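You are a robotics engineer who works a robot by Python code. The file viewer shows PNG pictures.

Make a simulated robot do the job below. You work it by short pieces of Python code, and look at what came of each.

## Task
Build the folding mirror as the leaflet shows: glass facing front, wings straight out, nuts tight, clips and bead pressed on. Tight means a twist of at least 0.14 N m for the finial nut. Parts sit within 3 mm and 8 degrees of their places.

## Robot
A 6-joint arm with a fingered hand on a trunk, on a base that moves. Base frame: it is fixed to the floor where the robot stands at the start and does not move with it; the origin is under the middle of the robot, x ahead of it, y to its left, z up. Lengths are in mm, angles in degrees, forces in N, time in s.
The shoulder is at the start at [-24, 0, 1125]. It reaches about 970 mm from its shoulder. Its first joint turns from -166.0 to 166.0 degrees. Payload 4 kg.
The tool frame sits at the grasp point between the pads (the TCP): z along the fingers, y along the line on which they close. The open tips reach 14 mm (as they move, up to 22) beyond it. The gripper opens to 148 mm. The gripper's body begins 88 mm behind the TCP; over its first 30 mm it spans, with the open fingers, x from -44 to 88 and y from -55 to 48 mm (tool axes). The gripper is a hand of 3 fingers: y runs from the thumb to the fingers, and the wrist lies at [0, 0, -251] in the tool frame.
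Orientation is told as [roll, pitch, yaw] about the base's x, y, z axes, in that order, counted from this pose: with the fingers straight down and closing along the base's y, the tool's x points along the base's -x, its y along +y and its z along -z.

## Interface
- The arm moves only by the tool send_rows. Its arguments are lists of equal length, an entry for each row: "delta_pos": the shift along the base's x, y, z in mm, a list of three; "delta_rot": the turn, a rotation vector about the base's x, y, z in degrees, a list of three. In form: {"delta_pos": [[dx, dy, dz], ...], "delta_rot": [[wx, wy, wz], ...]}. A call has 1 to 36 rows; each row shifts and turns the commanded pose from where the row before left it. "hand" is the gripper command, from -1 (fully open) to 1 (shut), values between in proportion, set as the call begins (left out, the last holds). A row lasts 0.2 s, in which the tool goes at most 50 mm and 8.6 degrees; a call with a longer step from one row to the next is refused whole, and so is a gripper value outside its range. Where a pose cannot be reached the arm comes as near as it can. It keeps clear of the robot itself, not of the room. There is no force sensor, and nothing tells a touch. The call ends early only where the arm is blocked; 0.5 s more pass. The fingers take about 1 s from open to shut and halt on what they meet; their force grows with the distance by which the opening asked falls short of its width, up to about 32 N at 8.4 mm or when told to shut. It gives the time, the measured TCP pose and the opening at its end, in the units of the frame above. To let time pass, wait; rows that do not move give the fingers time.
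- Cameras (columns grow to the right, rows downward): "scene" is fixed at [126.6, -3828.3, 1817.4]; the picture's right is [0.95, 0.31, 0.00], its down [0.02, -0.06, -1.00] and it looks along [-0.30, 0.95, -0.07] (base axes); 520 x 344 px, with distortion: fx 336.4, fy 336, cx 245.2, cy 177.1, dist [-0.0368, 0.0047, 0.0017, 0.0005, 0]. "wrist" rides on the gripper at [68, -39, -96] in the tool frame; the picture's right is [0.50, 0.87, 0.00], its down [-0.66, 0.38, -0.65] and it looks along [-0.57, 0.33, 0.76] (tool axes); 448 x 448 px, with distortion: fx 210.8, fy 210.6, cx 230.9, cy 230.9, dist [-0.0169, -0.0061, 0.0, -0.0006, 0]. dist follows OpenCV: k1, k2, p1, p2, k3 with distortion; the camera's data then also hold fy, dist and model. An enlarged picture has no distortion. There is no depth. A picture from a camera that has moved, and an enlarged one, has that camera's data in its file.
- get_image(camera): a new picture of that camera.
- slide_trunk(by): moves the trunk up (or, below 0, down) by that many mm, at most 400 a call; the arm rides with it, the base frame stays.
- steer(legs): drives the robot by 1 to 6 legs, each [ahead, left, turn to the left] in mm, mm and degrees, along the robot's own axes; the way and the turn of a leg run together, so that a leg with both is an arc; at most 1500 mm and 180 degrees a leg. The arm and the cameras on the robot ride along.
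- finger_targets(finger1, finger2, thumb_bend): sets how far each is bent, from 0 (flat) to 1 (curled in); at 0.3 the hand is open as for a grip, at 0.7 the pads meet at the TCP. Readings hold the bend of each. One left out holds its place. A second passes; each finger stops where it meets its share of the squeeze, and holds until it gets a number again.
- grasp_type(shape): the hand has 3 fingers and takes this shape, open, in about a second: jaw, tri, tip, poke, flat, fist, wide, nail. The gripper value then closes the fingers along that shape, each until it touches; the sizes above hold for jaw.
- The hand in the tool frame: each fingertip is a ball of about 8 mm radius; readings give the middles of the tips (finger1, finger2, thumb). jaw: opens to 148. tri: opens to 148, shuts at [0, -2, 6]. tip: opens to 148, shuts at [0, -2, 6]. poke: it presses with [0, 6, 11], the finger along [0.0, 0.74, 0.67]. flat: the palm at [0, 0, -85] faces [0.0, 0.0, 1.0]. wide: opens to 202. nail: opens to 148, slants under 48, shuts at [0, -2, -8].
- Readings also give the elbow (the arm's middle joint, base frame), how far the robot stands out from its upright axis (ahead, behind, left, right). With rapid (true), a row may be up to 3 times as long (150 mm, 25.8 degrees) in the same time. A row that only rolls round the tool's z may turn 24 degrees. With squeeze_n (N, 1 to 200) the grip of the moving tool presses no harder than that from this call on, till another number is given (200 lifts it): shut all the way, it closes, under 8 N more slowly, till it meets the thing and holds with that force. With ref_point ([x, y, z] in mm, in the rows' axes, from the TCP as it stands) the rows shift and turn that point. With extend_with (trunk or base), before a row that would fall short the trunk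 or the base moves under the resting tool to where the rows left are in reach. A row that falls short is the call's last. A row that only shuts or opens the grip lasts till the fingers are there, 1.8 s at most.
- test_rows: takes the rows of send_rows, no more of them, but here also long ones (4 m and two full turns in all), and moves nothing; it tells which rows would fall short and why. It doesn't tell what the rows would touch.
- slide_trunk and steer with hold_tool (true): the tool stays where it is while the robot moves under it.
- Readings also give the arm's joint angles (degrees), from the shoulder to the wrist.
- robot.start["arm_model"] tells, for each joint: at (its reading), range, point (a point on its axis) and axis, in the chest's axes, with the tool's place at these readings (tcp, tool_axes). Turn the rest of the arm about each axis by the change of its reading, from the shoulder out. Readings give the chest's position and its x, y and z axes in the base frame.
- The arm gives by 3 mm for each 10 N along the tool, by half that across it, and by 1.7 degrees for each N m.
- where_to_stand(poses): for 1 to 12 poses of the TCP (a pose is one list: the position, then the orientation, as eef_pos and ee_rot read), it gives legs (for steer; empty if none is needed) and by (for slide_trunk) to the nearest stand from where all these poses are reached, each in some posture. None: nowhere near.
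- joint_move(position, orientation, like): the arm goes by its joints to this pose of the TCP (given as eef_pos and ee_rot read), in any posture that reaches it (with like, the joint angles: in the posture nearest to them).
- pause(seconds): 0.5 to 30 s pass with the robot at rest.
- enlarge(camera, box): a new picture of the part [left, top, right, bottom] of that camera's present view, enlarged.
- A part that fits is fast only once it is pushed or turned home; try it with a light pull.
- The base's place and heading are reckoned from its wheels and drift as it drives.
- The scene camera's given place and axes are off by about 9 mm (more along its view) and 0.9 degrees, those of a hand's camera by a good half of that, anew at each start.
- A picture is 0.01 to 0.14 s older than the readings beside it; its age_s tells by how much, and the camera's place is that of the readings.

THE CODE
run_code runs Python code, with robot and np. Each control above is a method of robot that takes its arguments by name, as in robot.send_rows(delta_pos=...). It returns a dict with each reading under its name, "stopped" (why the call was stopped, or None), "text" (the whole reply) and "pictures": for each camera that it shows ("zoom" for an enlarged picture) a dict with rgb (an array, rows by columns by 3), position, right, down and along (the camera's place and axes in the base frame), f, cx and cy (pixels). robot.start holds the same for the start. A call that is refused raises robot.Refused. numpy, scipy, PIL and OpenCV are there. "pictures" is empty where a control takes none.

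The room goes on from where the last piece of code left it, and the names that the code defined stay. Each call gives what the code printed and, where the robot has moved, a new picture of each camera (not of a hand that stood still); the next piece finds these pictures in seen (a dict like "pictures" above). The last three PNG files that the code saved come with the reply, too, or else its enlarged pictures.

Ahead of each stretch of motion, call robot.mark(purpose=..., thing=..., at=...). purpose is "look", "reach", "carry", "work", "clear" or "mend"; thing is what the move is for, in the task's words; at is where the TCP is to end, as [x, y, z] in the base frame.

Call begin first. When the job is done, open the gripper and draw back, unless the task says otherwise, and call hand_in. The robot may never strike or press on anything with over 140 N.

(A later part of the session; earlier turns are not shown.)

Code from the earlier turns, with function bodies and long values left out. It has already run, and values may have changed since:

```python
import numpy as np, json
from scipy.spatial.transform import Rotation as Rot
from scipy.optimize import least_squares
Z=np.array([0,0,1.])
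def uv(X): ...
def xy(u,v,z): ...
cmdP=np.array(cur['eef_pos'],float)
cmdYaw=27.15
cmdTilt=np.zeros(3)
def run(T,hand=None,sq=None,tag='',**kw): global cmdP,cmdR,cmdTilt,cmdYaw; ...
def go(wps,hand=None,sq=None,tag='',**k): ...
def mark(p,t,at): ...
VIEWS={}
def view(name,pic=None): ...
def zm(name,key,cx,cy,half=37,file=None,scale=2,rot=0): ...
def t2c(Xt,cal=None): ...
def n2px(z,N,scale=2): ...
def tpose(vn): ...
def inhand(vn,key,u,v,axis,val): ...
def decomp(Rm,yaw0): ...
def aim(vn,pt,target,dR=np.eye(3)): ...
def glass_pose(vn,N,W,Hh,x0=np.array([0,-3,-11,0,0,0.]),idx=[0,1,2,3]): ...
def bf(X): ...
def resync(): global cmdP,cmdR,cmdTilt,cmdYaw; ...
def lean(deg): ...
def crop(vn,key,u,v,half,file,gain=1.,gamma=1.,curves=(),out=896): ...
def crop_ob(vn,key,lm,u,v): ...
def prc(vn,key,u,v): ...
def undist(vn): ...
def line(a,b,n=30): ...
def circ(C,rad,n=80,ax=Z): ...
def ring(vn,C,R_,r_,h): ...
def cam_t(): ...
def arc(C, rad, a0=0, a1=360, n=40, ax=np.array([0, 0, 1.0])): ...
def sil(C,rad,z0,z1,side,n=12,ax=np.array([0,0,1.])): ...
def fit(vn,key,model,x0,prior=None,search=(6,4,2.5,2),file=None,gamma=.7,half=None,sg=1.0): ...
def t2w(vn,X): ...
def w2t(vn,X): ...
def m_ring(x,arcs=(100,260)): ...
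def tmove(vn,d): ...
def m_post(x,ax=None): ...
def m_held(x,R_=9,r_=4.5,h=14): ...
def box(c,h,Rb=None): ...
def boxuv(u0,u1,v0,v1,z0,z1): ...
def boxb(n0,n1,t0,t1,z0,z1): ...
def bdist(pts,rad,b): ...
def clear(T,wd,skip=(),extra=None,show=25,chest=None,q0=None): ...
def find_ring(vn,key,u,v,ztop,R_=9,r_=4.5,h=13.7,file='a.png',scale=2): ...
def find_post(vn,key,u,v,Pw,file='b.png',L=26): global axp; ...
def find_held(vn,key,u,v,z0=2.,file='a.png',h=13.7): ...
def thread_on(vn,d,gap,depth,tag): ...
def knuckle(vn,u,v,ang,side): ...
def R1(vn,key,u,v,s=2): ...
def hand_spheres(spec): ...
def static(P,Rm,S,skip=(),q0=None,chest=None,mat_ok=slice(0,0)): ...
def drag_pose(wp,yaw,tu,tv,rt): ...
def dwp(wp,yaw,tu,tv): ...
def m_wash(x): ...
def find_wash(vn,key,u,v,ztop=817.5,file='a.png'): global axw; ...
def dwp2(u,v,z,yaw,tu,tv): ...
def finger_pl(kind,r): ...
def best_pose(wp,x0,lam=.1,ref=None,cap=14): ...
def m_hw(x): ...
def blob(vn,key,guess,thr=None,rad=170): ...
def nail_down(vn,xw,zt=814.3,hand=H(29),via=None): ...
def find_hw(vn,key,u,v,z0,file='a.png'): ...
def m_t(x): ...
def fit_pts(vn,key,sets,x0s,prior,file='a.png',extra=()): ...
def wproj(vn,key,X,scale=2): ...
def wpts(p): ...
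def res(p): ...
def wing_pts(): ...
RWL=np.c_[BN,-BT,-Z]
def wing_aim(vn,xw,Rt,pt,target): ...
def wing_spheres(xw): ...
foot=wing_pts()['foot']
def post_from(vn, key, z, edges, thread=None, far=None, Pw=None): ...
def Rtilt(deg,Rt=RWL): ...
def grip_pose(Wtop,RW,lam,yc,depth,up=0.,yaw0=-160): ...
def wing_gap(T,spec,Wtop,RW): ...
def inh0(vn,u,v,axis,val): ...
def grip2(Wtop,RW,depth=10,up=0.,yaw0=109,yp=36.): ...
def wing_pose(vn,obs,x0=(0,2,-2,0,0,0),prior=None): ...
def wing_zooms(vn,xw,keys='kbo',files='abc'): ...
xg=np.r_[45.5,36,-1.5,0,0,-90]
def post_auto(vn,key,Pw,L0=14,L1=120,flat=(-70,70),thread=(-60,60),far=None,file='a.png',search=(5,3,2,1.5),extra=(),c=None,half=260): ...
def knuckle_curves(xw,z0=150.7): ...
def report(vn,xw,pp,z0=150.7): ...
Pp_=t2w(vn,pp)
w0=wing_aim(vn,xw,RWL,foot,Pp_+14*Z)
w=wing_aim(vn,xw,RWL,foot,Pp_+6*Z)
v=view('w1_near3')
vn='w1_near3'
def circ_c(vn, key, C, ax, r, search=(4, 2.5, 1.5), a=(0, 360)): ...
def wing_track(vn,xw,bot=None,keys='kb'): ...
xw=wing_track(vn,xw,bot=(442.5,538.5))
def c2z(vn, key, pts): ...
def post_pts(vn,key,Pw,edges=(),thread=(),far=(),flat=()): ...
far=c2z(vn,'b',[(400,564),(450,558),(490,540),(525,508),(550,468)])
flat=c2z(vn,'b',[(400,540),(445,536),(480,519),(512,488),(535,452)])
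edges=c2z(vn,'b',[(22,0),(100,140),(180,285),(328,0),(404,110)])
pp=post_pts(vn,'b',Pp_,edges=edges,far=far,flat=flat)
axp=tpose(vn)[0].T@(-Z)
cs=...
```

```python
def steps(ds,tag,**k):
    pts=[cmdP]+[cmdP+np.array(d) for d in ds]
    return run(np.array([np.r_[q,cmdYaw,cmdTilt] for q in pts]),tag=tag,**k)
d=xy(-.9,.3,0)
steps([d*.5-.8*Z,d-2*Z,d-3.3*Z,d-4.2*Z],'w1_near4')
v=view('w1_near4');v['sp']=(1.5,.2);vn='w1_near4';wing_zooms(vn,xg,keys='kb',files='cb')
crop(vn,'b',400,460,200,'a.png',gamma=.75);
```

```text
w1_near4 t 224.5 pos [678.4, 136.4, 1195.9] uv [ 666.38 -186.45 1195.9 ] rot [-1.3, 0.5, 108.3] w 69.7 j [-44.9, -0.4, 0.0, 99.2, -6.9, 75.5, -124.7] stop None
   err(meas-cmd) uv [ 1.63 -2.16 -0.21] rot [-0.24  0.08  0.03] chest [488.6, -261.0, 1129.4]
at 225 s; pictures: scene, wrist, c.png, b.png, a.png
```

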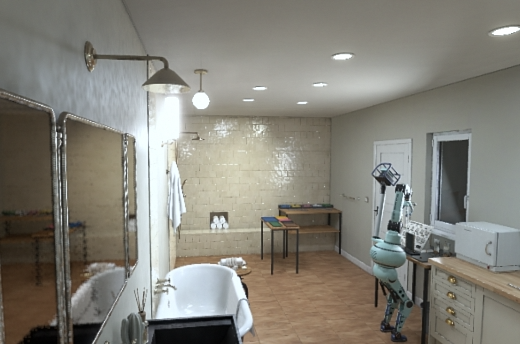

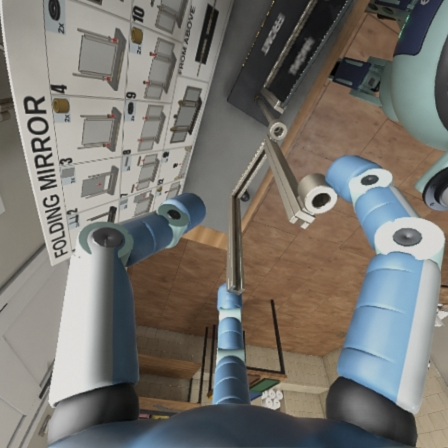

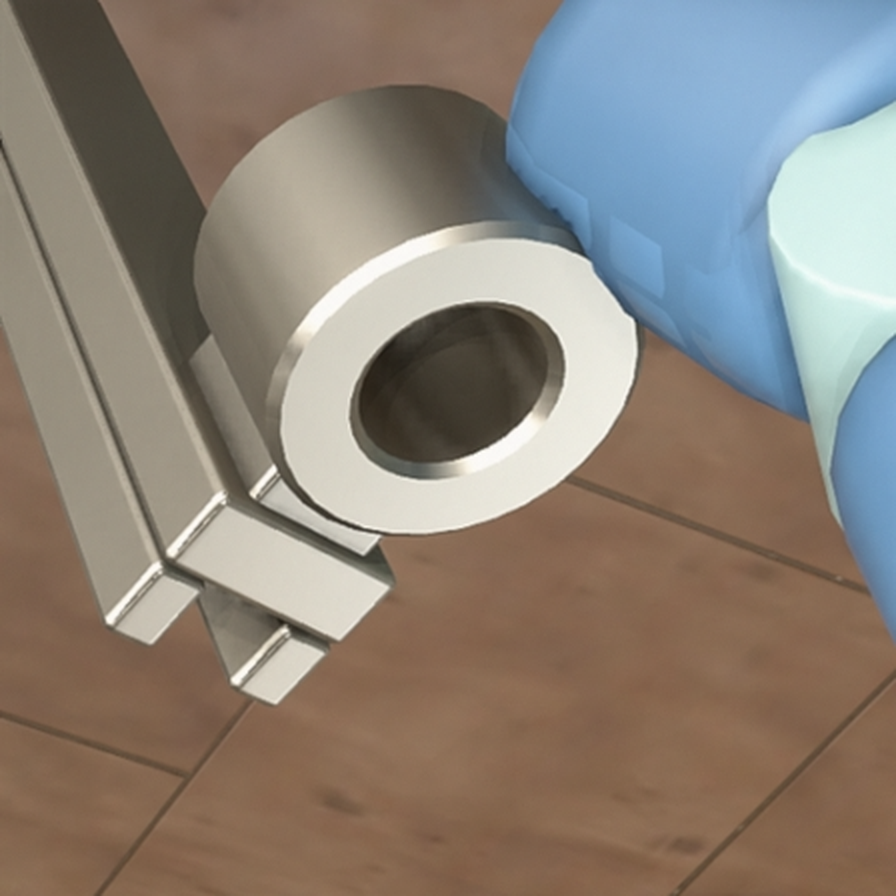

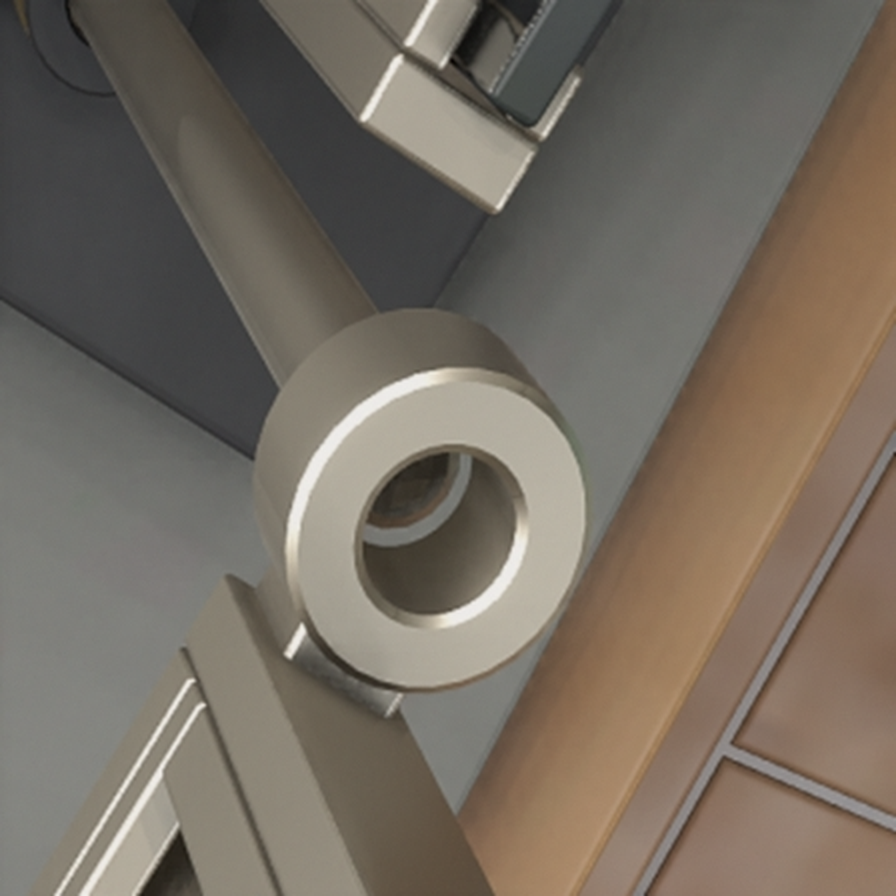

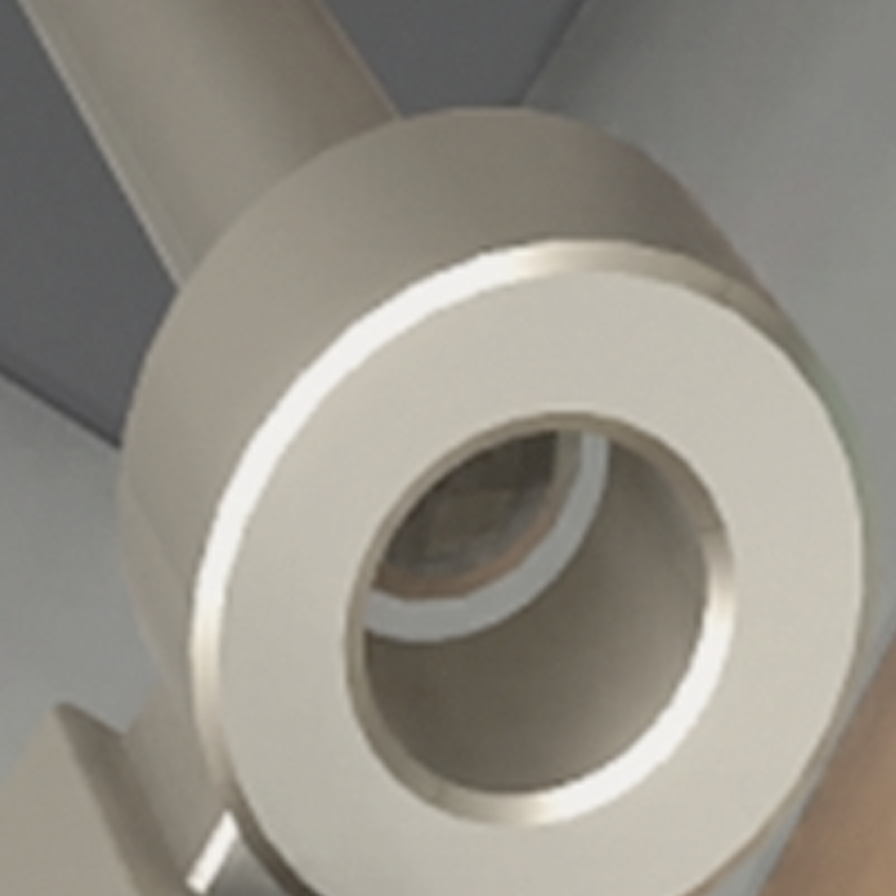

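```python
xw=wing_track(vn,xw,bot=(441,538))
far=c2z(vn,'b',[(395,599),(450,596),(500,574),(545,532),(576,478)]);edges=c2z(vn,'b',[(16,0),(95,145),(174,285),(321,0),(398,113)])
pp=post_pts(vn,'b',Pp_,edges=edges,far=far);d=report(vn,xw,pp);d[2]=0
d=d*.8
steps([d*.6-.6*Z,d-1.4*Z,d-2.4*Z,d-3.6*Z,d-5*Z],'w1_in4')
v=view('w1_in4');v['sp']=(1.5,.2);vn='w1_in4';wing_zooms(vn,xg,keys='kb',files='cb')
crop(vn,'b',400,460,200,'a.png',gamma=.6);
```

```text
circles 0.13 5.09 0.09 5.1 [456.3 393. ] [440.7 537.8]
wing in tool [44.83 31.09 -1.81] rot vs grip [-0.79 -0.25 -1.16] sd [0.09 0.2  0.25 0.04 0.06 0.31] cost 0.0 foot [ 44.21  33.17 148.88] outer [-55.25  33.12  -2.25]
post resid [-0.1 -0.3 -0.1  0.3  0.2 -0.5  0.2  0.4  0.3 -0.6  0.   0.1] uv [ 629.81 -226.52 1043.8 ]
post - mouth uv [-0.88  0.35 -2.76] | post - top [   0.45   -0.61 -153.45] rot err [-0.36 -0.5   0.19]
w1_in4 t 225.8 pos [677.3, 136.7, 1188.5] uv [ 665.54 -185.69 1188.5 ] rot [-1.1, 0.5, 108.2] w 69.7 j [-44.9, -0.3, 0.0, 100.0, -6.9, 74.7, -124.5] stop None
   err(meas-cmd) uv [ 1.48 -1.67 -2.61] rot [-0.31  0.27 -0.08] chest [488.6, -261.0, 1129.4]
at 226 s; pictures: scene, wrist, c.png, b.png, a.png
```

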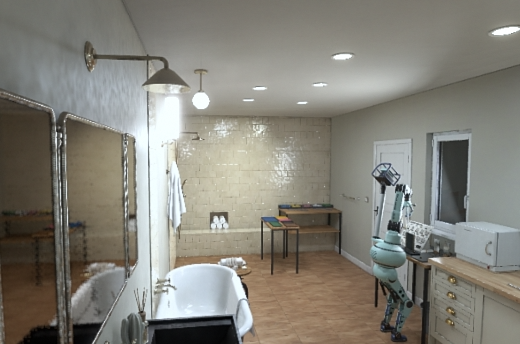

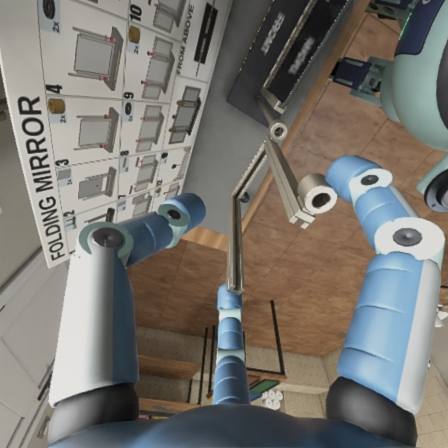

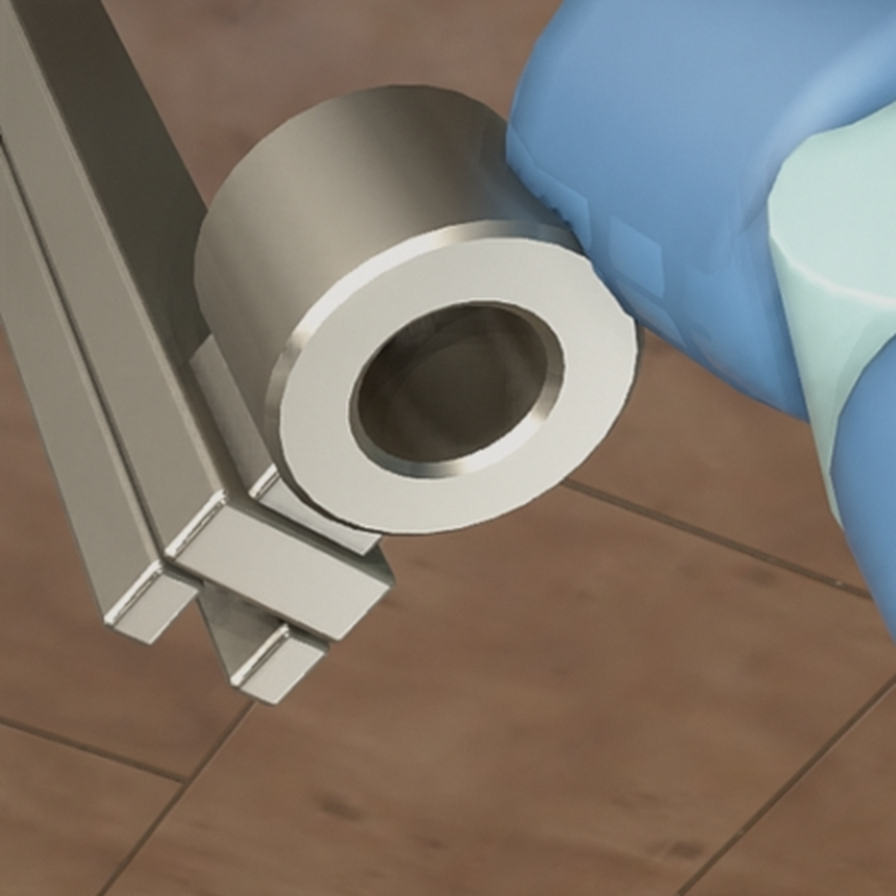

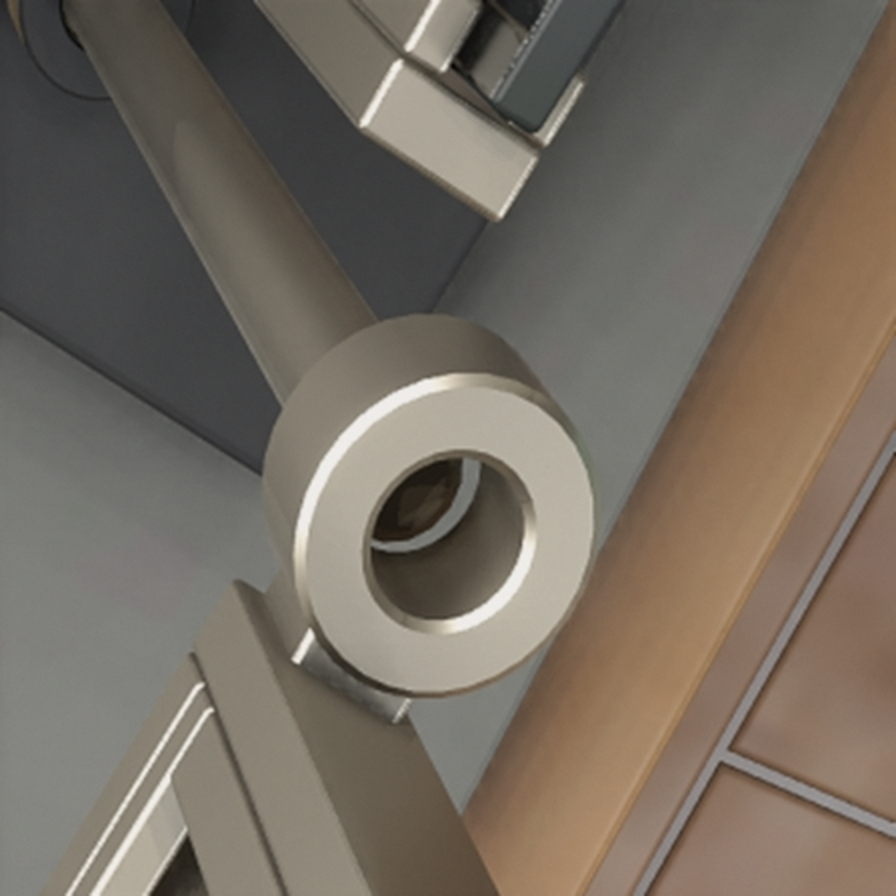

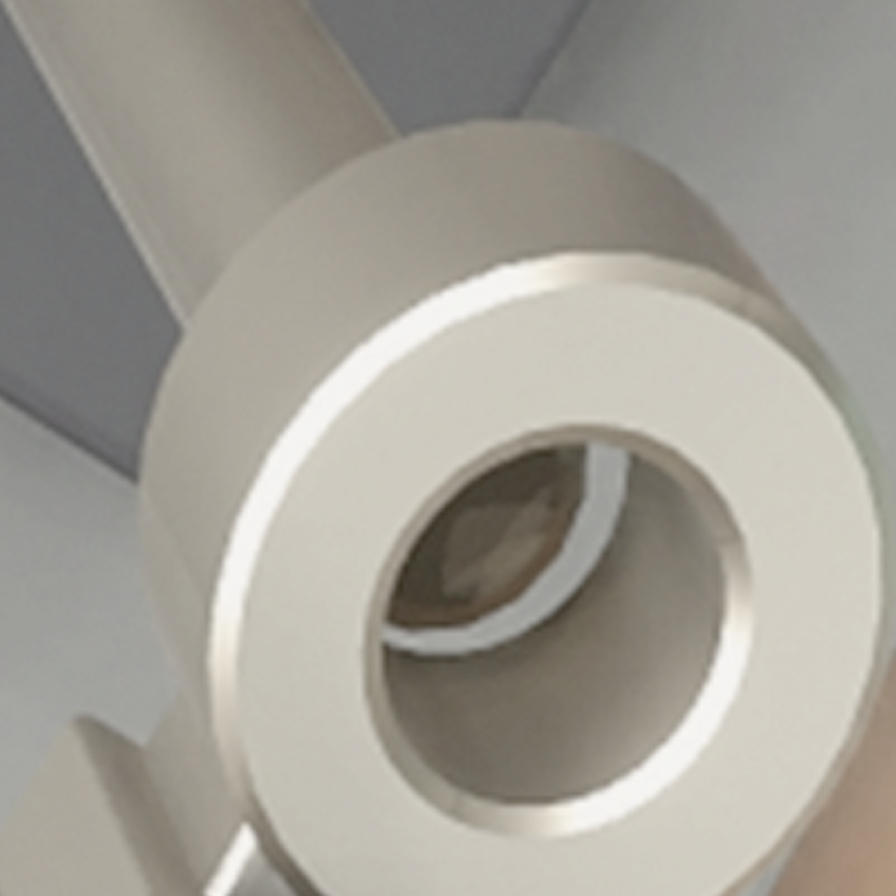

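```python
v=view('w1_in5');v['sp']=(1.5,.2);vn='w1_in5';wing_zooms(vn,xg,keys='kb',files='cb')
crop(vn,'b',400,460,200,'a.png',gamma=.6);print(v['pic'].get('age_s'))
```

```text
0.035
at 226 s; pictures: c.png, b.png, a.png
```

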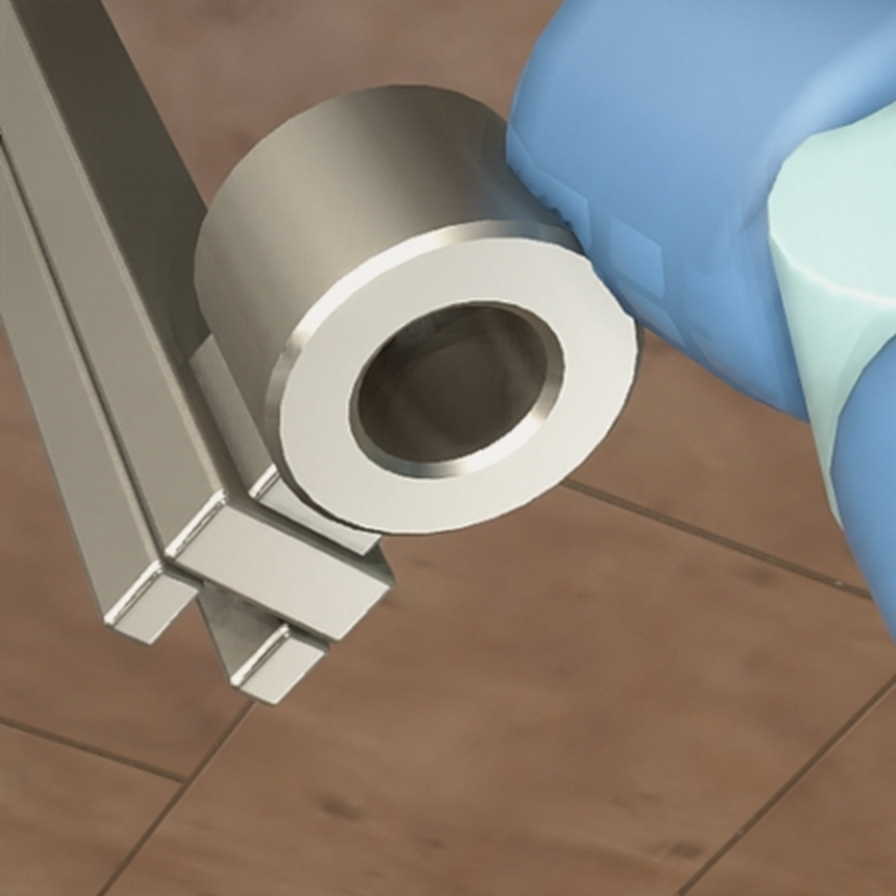

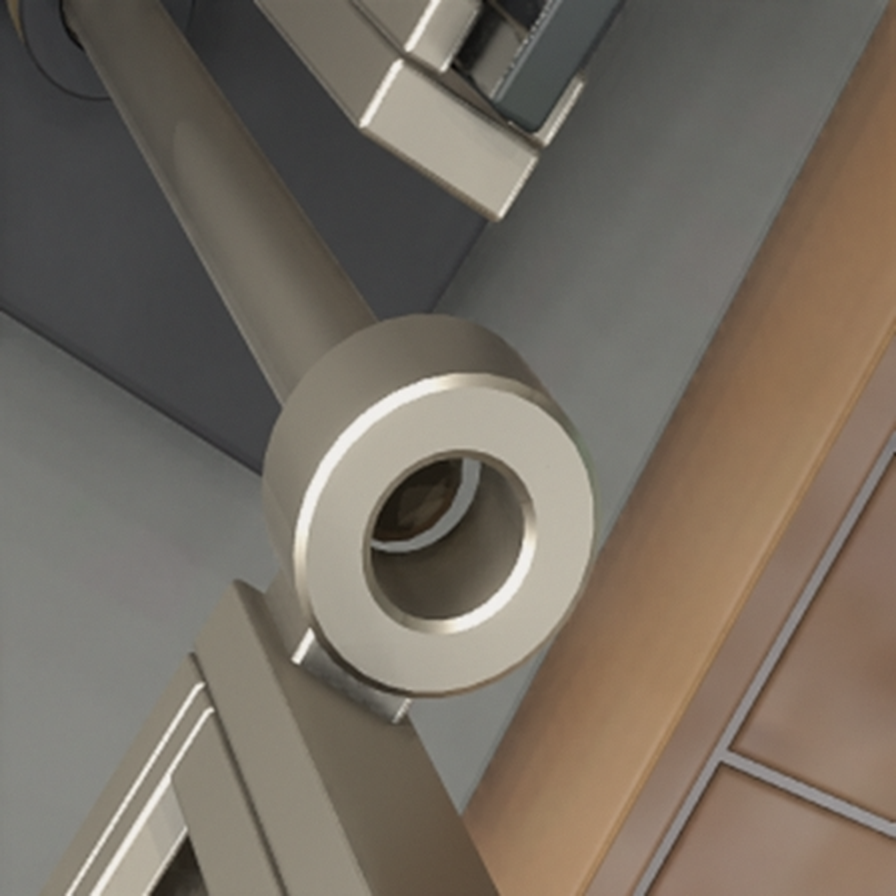

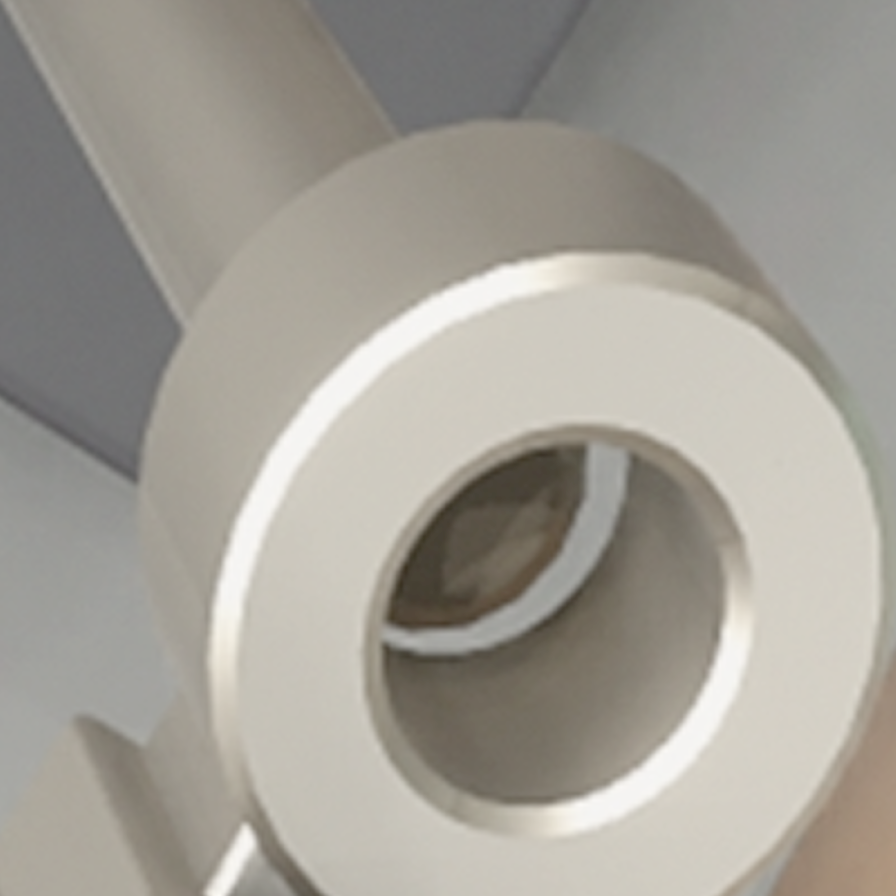

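```python
d=xy(.4,0,0)
steps([d*.6-.7*Z,d-1.7*Z,d-2.9*Z,d-4*Z],'w1_in6')
v=view('w1_in6');v['sp']=(1.5,.2);vn='w1_in6';wing_zooms(vn,xg,keys='kb',files='cb')
crop(vn,'b',400,460,200,'a.png',gamma=.6);
```

```text
w1_in6 t 226.8 pos [678.3, 136.9, 1184.8] uv [ 666.52 -185.96 1184.8 ] rot [-1.3, 0.6, 108.2] w 69.7 j [-44.9, -0.2, 0.0, 100.5, -7.0, 74.0, -124.5] stop None
   err(meas-cmd) uv [ 2.07 -1.94 -2.31] rot [-0.34  0.05 -0.07] chest [488.6, -261.0, 1129.4]
at 227 s; pictures: scene, wrist, c.png, b.png, a.png
```

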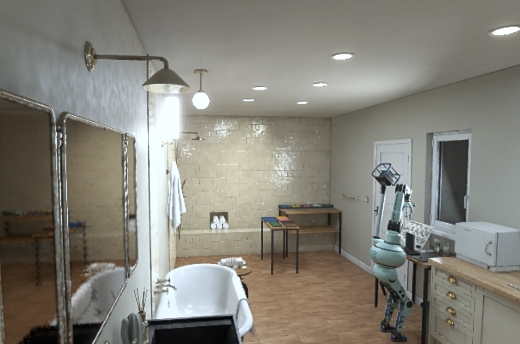

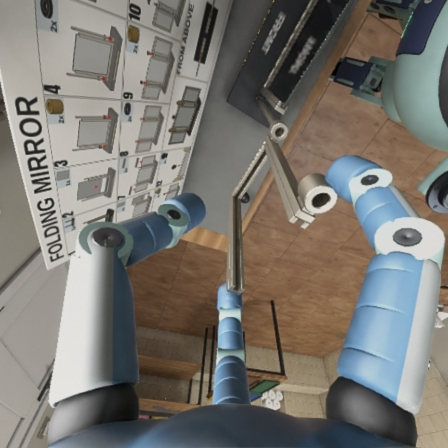

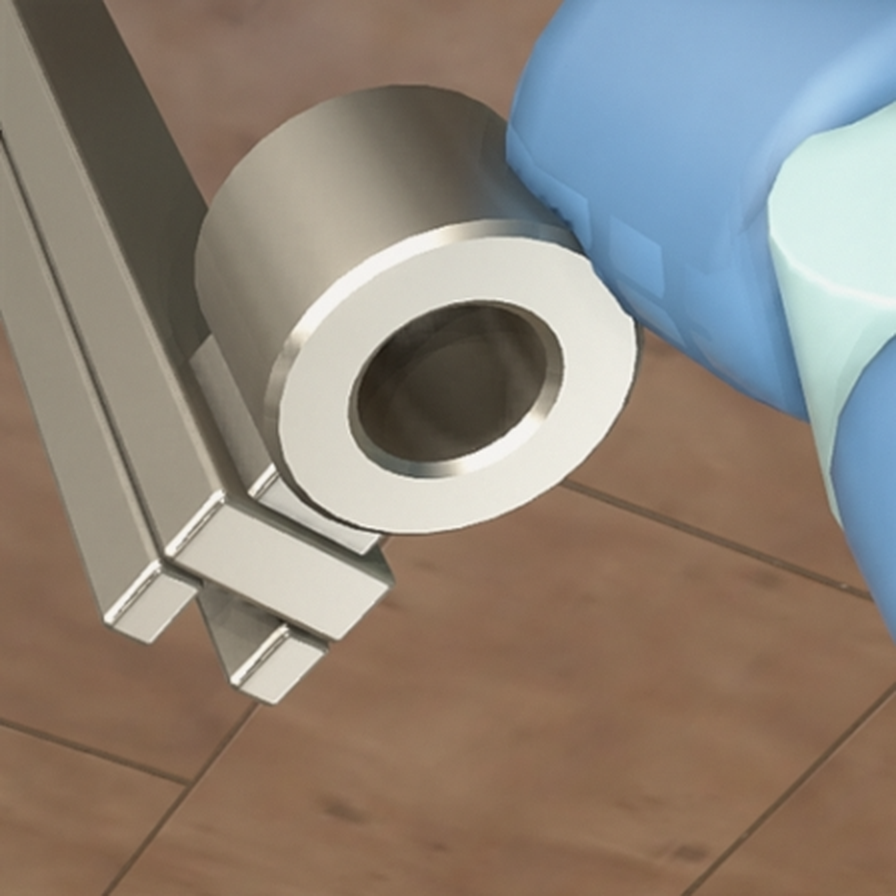

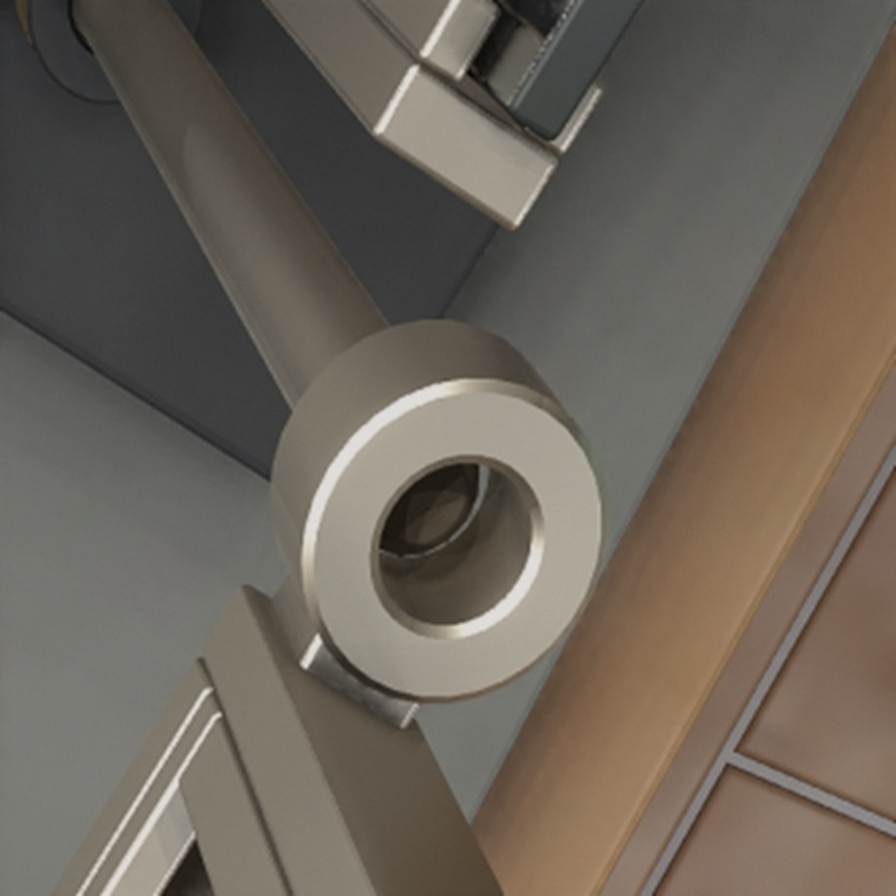

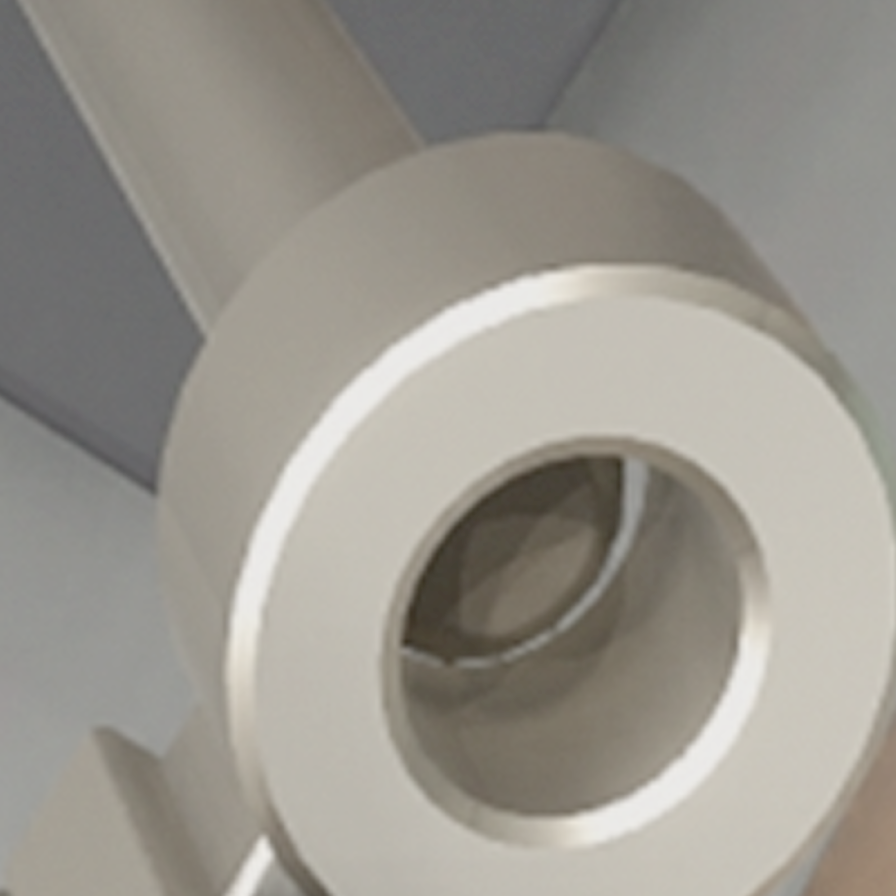

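```python
steps([-k*Z for k in (1.5,4,7.5,12,16.5,20,22)],'w1_in7')
v=view('w1_in7');v['sp']=(1.5,.2);vn='w1_in7';wing_zooms(vn,xg,keys='kb',files='cb')
```

```text
w1_in7 t 228.4 pos [678.3, 137.1, 1163.7] uv [ 666.61 -185.78 1163.7 ] rot [-1.3, 0.6, 108.2] w 69.7 j [-44.6, 0.5, 0.0, 103.1, -7.1, 70.7, -124.4] stop None
   err(meas-cmd) uv [ 2.16 -1.77 -1.41] rot [-0.34  0.05 -0.07] chest [488.6, -261.0, 1129.4]
at 228 s; pictures: scene, wrist, c.png, b.png
```

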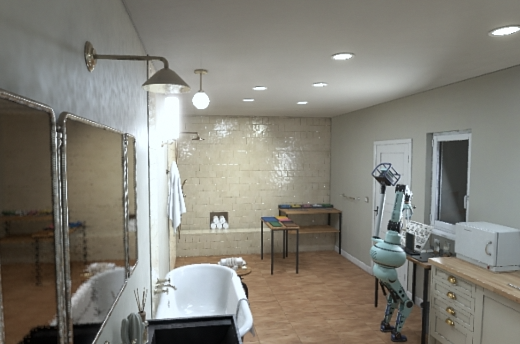

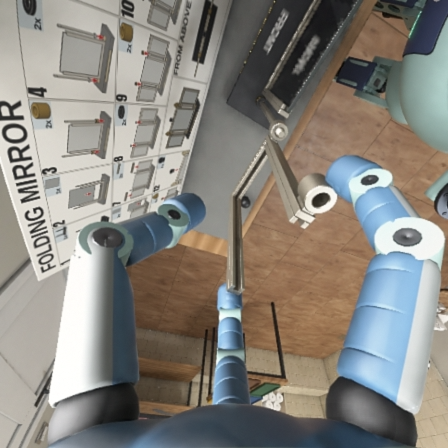

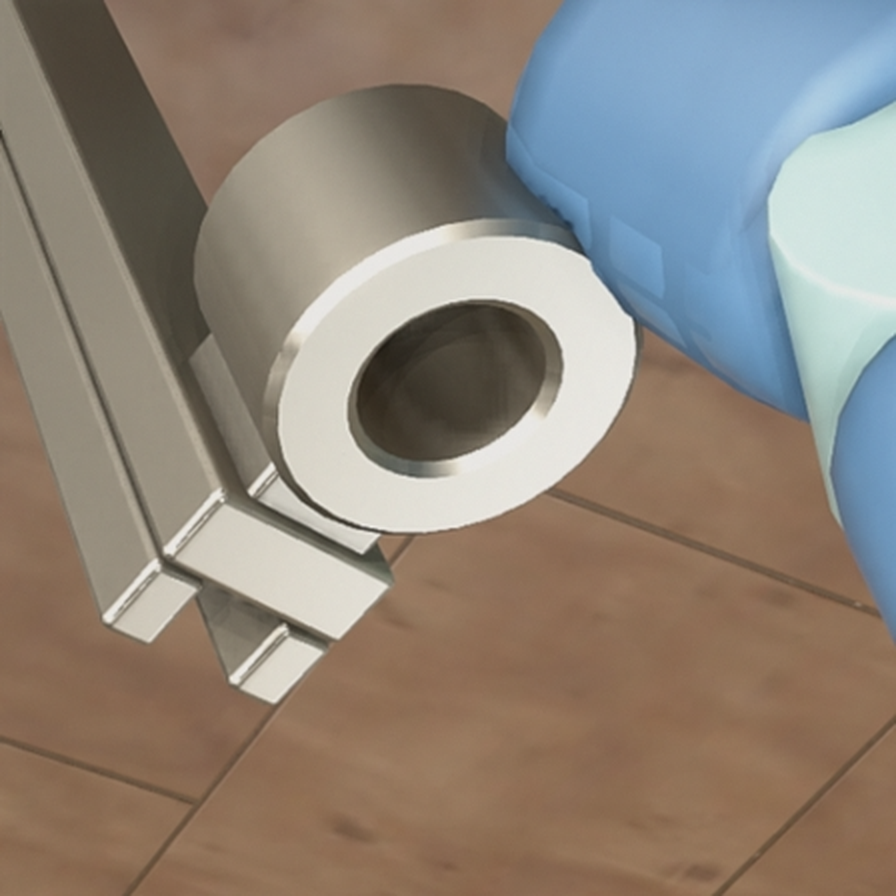

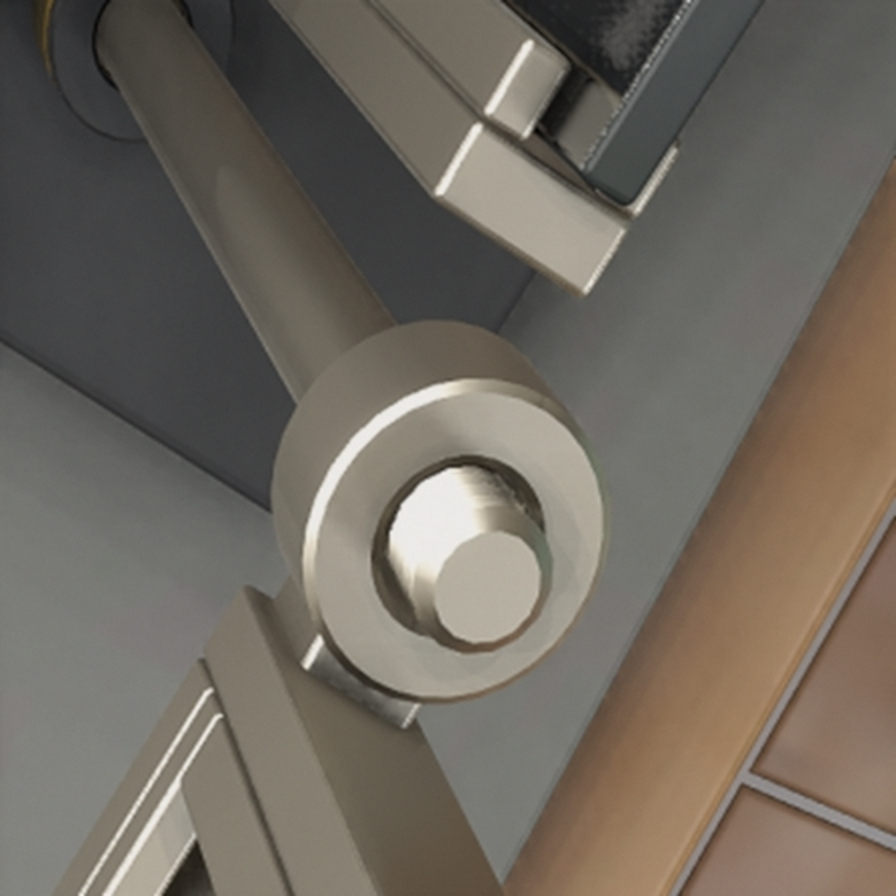

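```python
p=cmdP+xy(-.2,-.2,-95)
mark('carry','wing frame',p)
go([(p,None)],vmax=16,ramp=3,tag='w1_top')
v=view('w1_top');v['sp']=(1.5,.2);vn='w1_top';wing_zooms(vn,xg,keys='kb',files='cb');z=zm(vn,'p',312,180,40,'a.png')
```

```text
w1_top t 230.5 pos [678.0, 138.6, 1068.7] uv [ 667.03 -184.31 1068.7 ] rot [-1.3, 0.6, 108.2] w 69.7 j [-43.3, 5.8, 0.0, 113.3, -7.9, 55.2, -123.4] stop None
   err(meas-cmd) uv [ 2.77 -0.09 -1.41] rot [-0.34  0.05 -0.07] chest [488.6, -260.9, 1129.4]
at 231 s; pictures: scene, wrist, c.png, b.png, a.png
```

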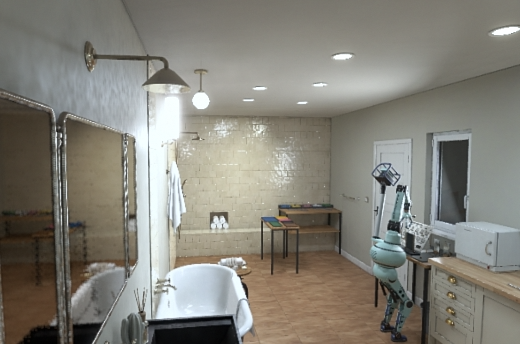

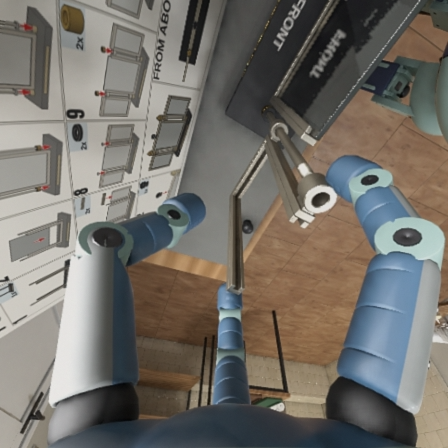

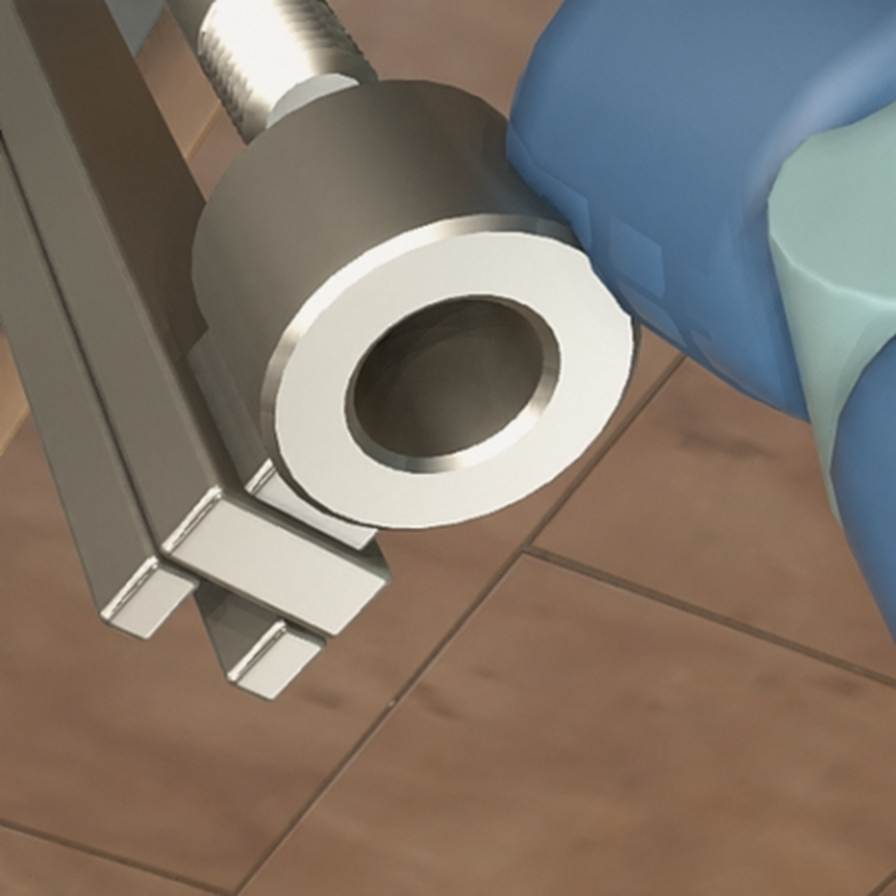

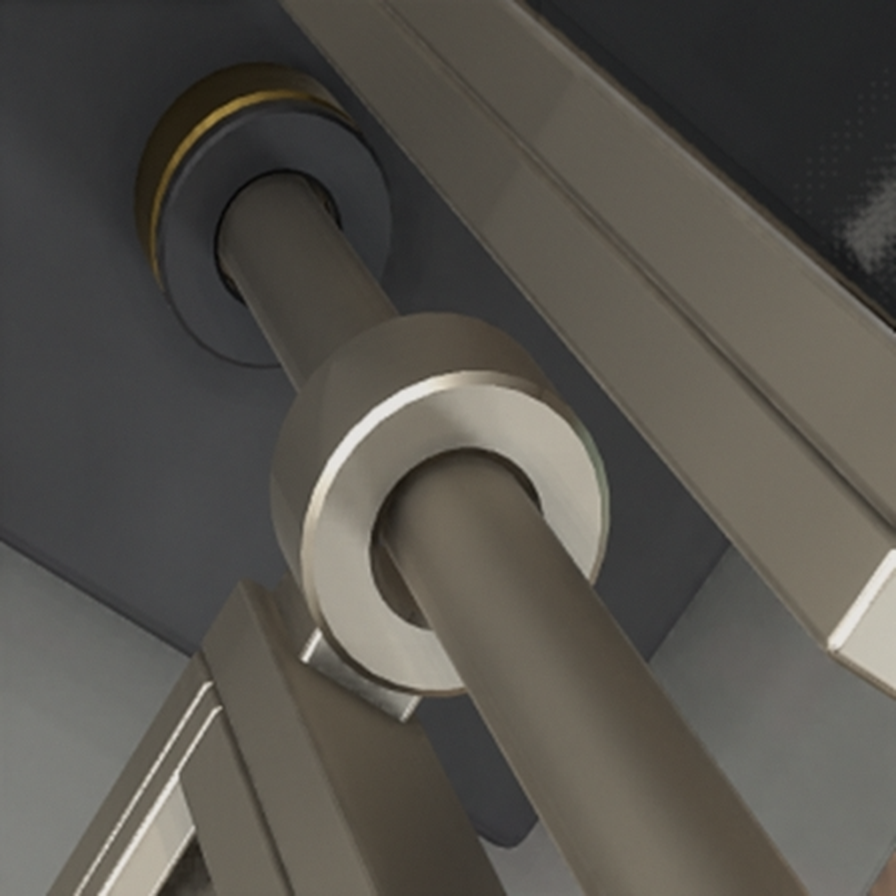

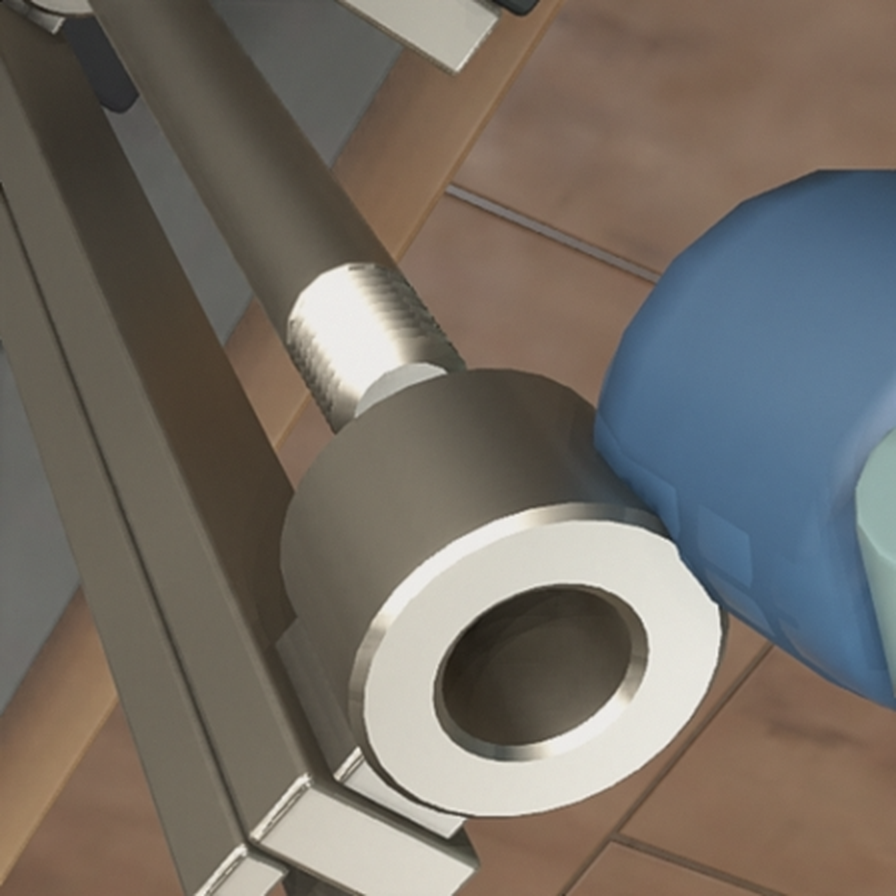

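```python
o_={'k':dict(top=(453,385),webP=(220,486),webM=(392,576),w1P=(160,551),lipP=(99,617),lipM=(269,702)),'b':dict(bot=(457,540))}
xo=xw[:3]+Rot.from_rotvec(np.radians(xw[3:])).apply([0,-100.1,0])
xw=wing_pose(vn,o_,x0=xw,prior=lambda x:np.r_[((x[:3]+Rot.from_rotvec(np.radians(x[3:])).apply([0,-100.1,0]))-xo)[1:]/.5,(x[2]+1.75)/.3])
for zt in (1043.8,1042.5,1041.3):
    Pw=xy(629.8,-226,zt)
    pp=post_pts(vn,'p',Pw,edges=[(88,14),(185,178),(283,340),(200,0),(300,134),(398,266)],thread=[(291,318),(312,282),(350,264)],flat=[(358,405),(385,376),(420,363)])
    d=report(vn,xw,pp,z0=16)
Rr=Rot.from_rotvec(np.radians(xw[3:]));print('lower knuckle',uv(t2w(vn,xw[:3]+Rr.apply([0,0,134.7]))),'upper mouth',uv(t2w(vn,xw[:3]+Rr.apply([0,0,16]))))
Cw_=inhand(vn,'b',279,236,2,w2t(vn,xy(630,-226,853.5))[2]);print('washer centre',uv(t2w(vn,Cw_)))
x=find_post(vn,'p',405,402,xy(629.8,-226,1043.8),file='a.png',L=40)
```

```text
wing in tool [45.05 30.85 -1.38] rot vs grip [-1.34 -0.2  -0.91] sd [0.16 0.3  0.35 0.04 0.11 0.32] cost 4.6 foot [ 44.55  34.37 149.27] outer [-55.04  32.43  -1.75]
post resid [-1.4 -0.   2.2 -2.9 -1.   0.7  0.5 -1.5 -1.1  0.6  1.6 -0.4 -0.2 -0.2] uv [ 630.55 -225.62 1043.8 ]
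post - mouth uv [  0.63  -1.52 -10.06] | post - top [  0.59  -1.63 -26.06] rot err [-0.38  0.13 -0.17]
post resid [-1.6 -0.3  1.9 -2.6 -0.7  1.1  0.3 -1.7 -1.3  0.8  2.  -0.2 -0.2 -0. ] uv [ 629.93 -225.27 1042.5 ]
post - mouth uv [  0.01  -1.18 -11.36] | post - top [ -0.02  -1.29 -27.36] rot err [-0.38  0.13 -0.17]
post resid [-1.9 -0.6  1.6 -2.4 -0.4  1.3  0.1 -1.8 -1.5  0.9  2.3 -0.  -0.3  0.2] uv [ 629.37 -224.96 1041.3 ]
post - mouth uv [ -0.56  -0.86 -12.56] | post - top [ -0.59  -0.97 -28.56] rot err [-0.38  0.13 -0.17]
lower knuckle [ 629.66 -224.89  935.16] upper mouth [ 629.92 -224.09 1053.86]
washer centre [ 629.74 -225.95  853.49]
post by world [46.8  31.28 24.69] by picture [46.36 30.76 24.69  3.9   2.91 12.47] rms 0.27 by size [45.55 32.94 28.36]
at 231 s; pictures: a.png
```

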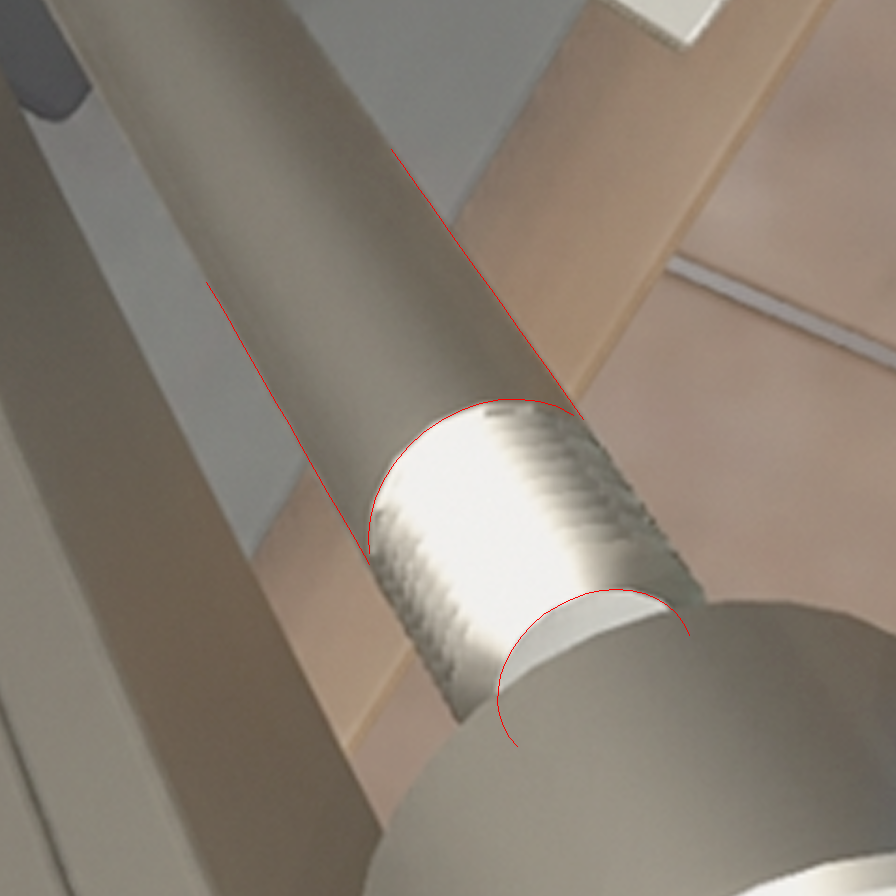

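```python
d=xy(-.2,-1.1,0)
steps([d*.6-1.2*Z,d-3.5*Z,d-6*Z,d-8*Z,d-9*Z],'w1_top2')
v=view('w1_top2');v['sp']=(1.5,.2);vn='w1_top2';wing_zooms(vn,xg,keys='k',files='c');z=zm(vn,'p',312,180,40,'b.png')
Rr=Rot.from_rotvec(np.radians(xw[3:]));c,r1,ra=circ_c(vn,'k',xw[:3],Rr.apply([0,0,1.]),5.0,search=(8,5,3,2));print(c,r1)
pp=post_auto(vn,'p',xy(629.7,-225.3,1042.2),L0=16,L1=70,flat=None,thread=(-50,50),extra=knuckle_curves(xw,16),half=300);d=report(vn,xw,pp,z0=16)
```

```text
w1_top2 t 231.8 pos [677.4, 137.5, 1058.5] uv [ 665.99 -185.02 1058.5 ] rot [-1.3, 0.6, 108.2] w 69.7 j [-43.2, 6.2, 0.0, 114.3, -8.1, 53.7, -123.3] stop None
   err(meas-cmd) uv [ 1.94  0.3  -2.61] rot [-0.34  0.05 -0.07] chest [488.5, -261.0, 1129.4]
(np.float64(450.76518108828805), np.float64(385.93683620256957)) 0.15
post [45.3  30.47 17.65] uv [ 629.49 -225.71 1042.2 ] r 3.94 rms 0.24
post - mouth uv [ 0.76 -0.46 -3.02] | post - top [  0.74  -0.56 -19.02] rot err [-0.36  0.08 -0.12]
at 232 s; pictures: scene, wrist, c.png, b.png, a.png
```

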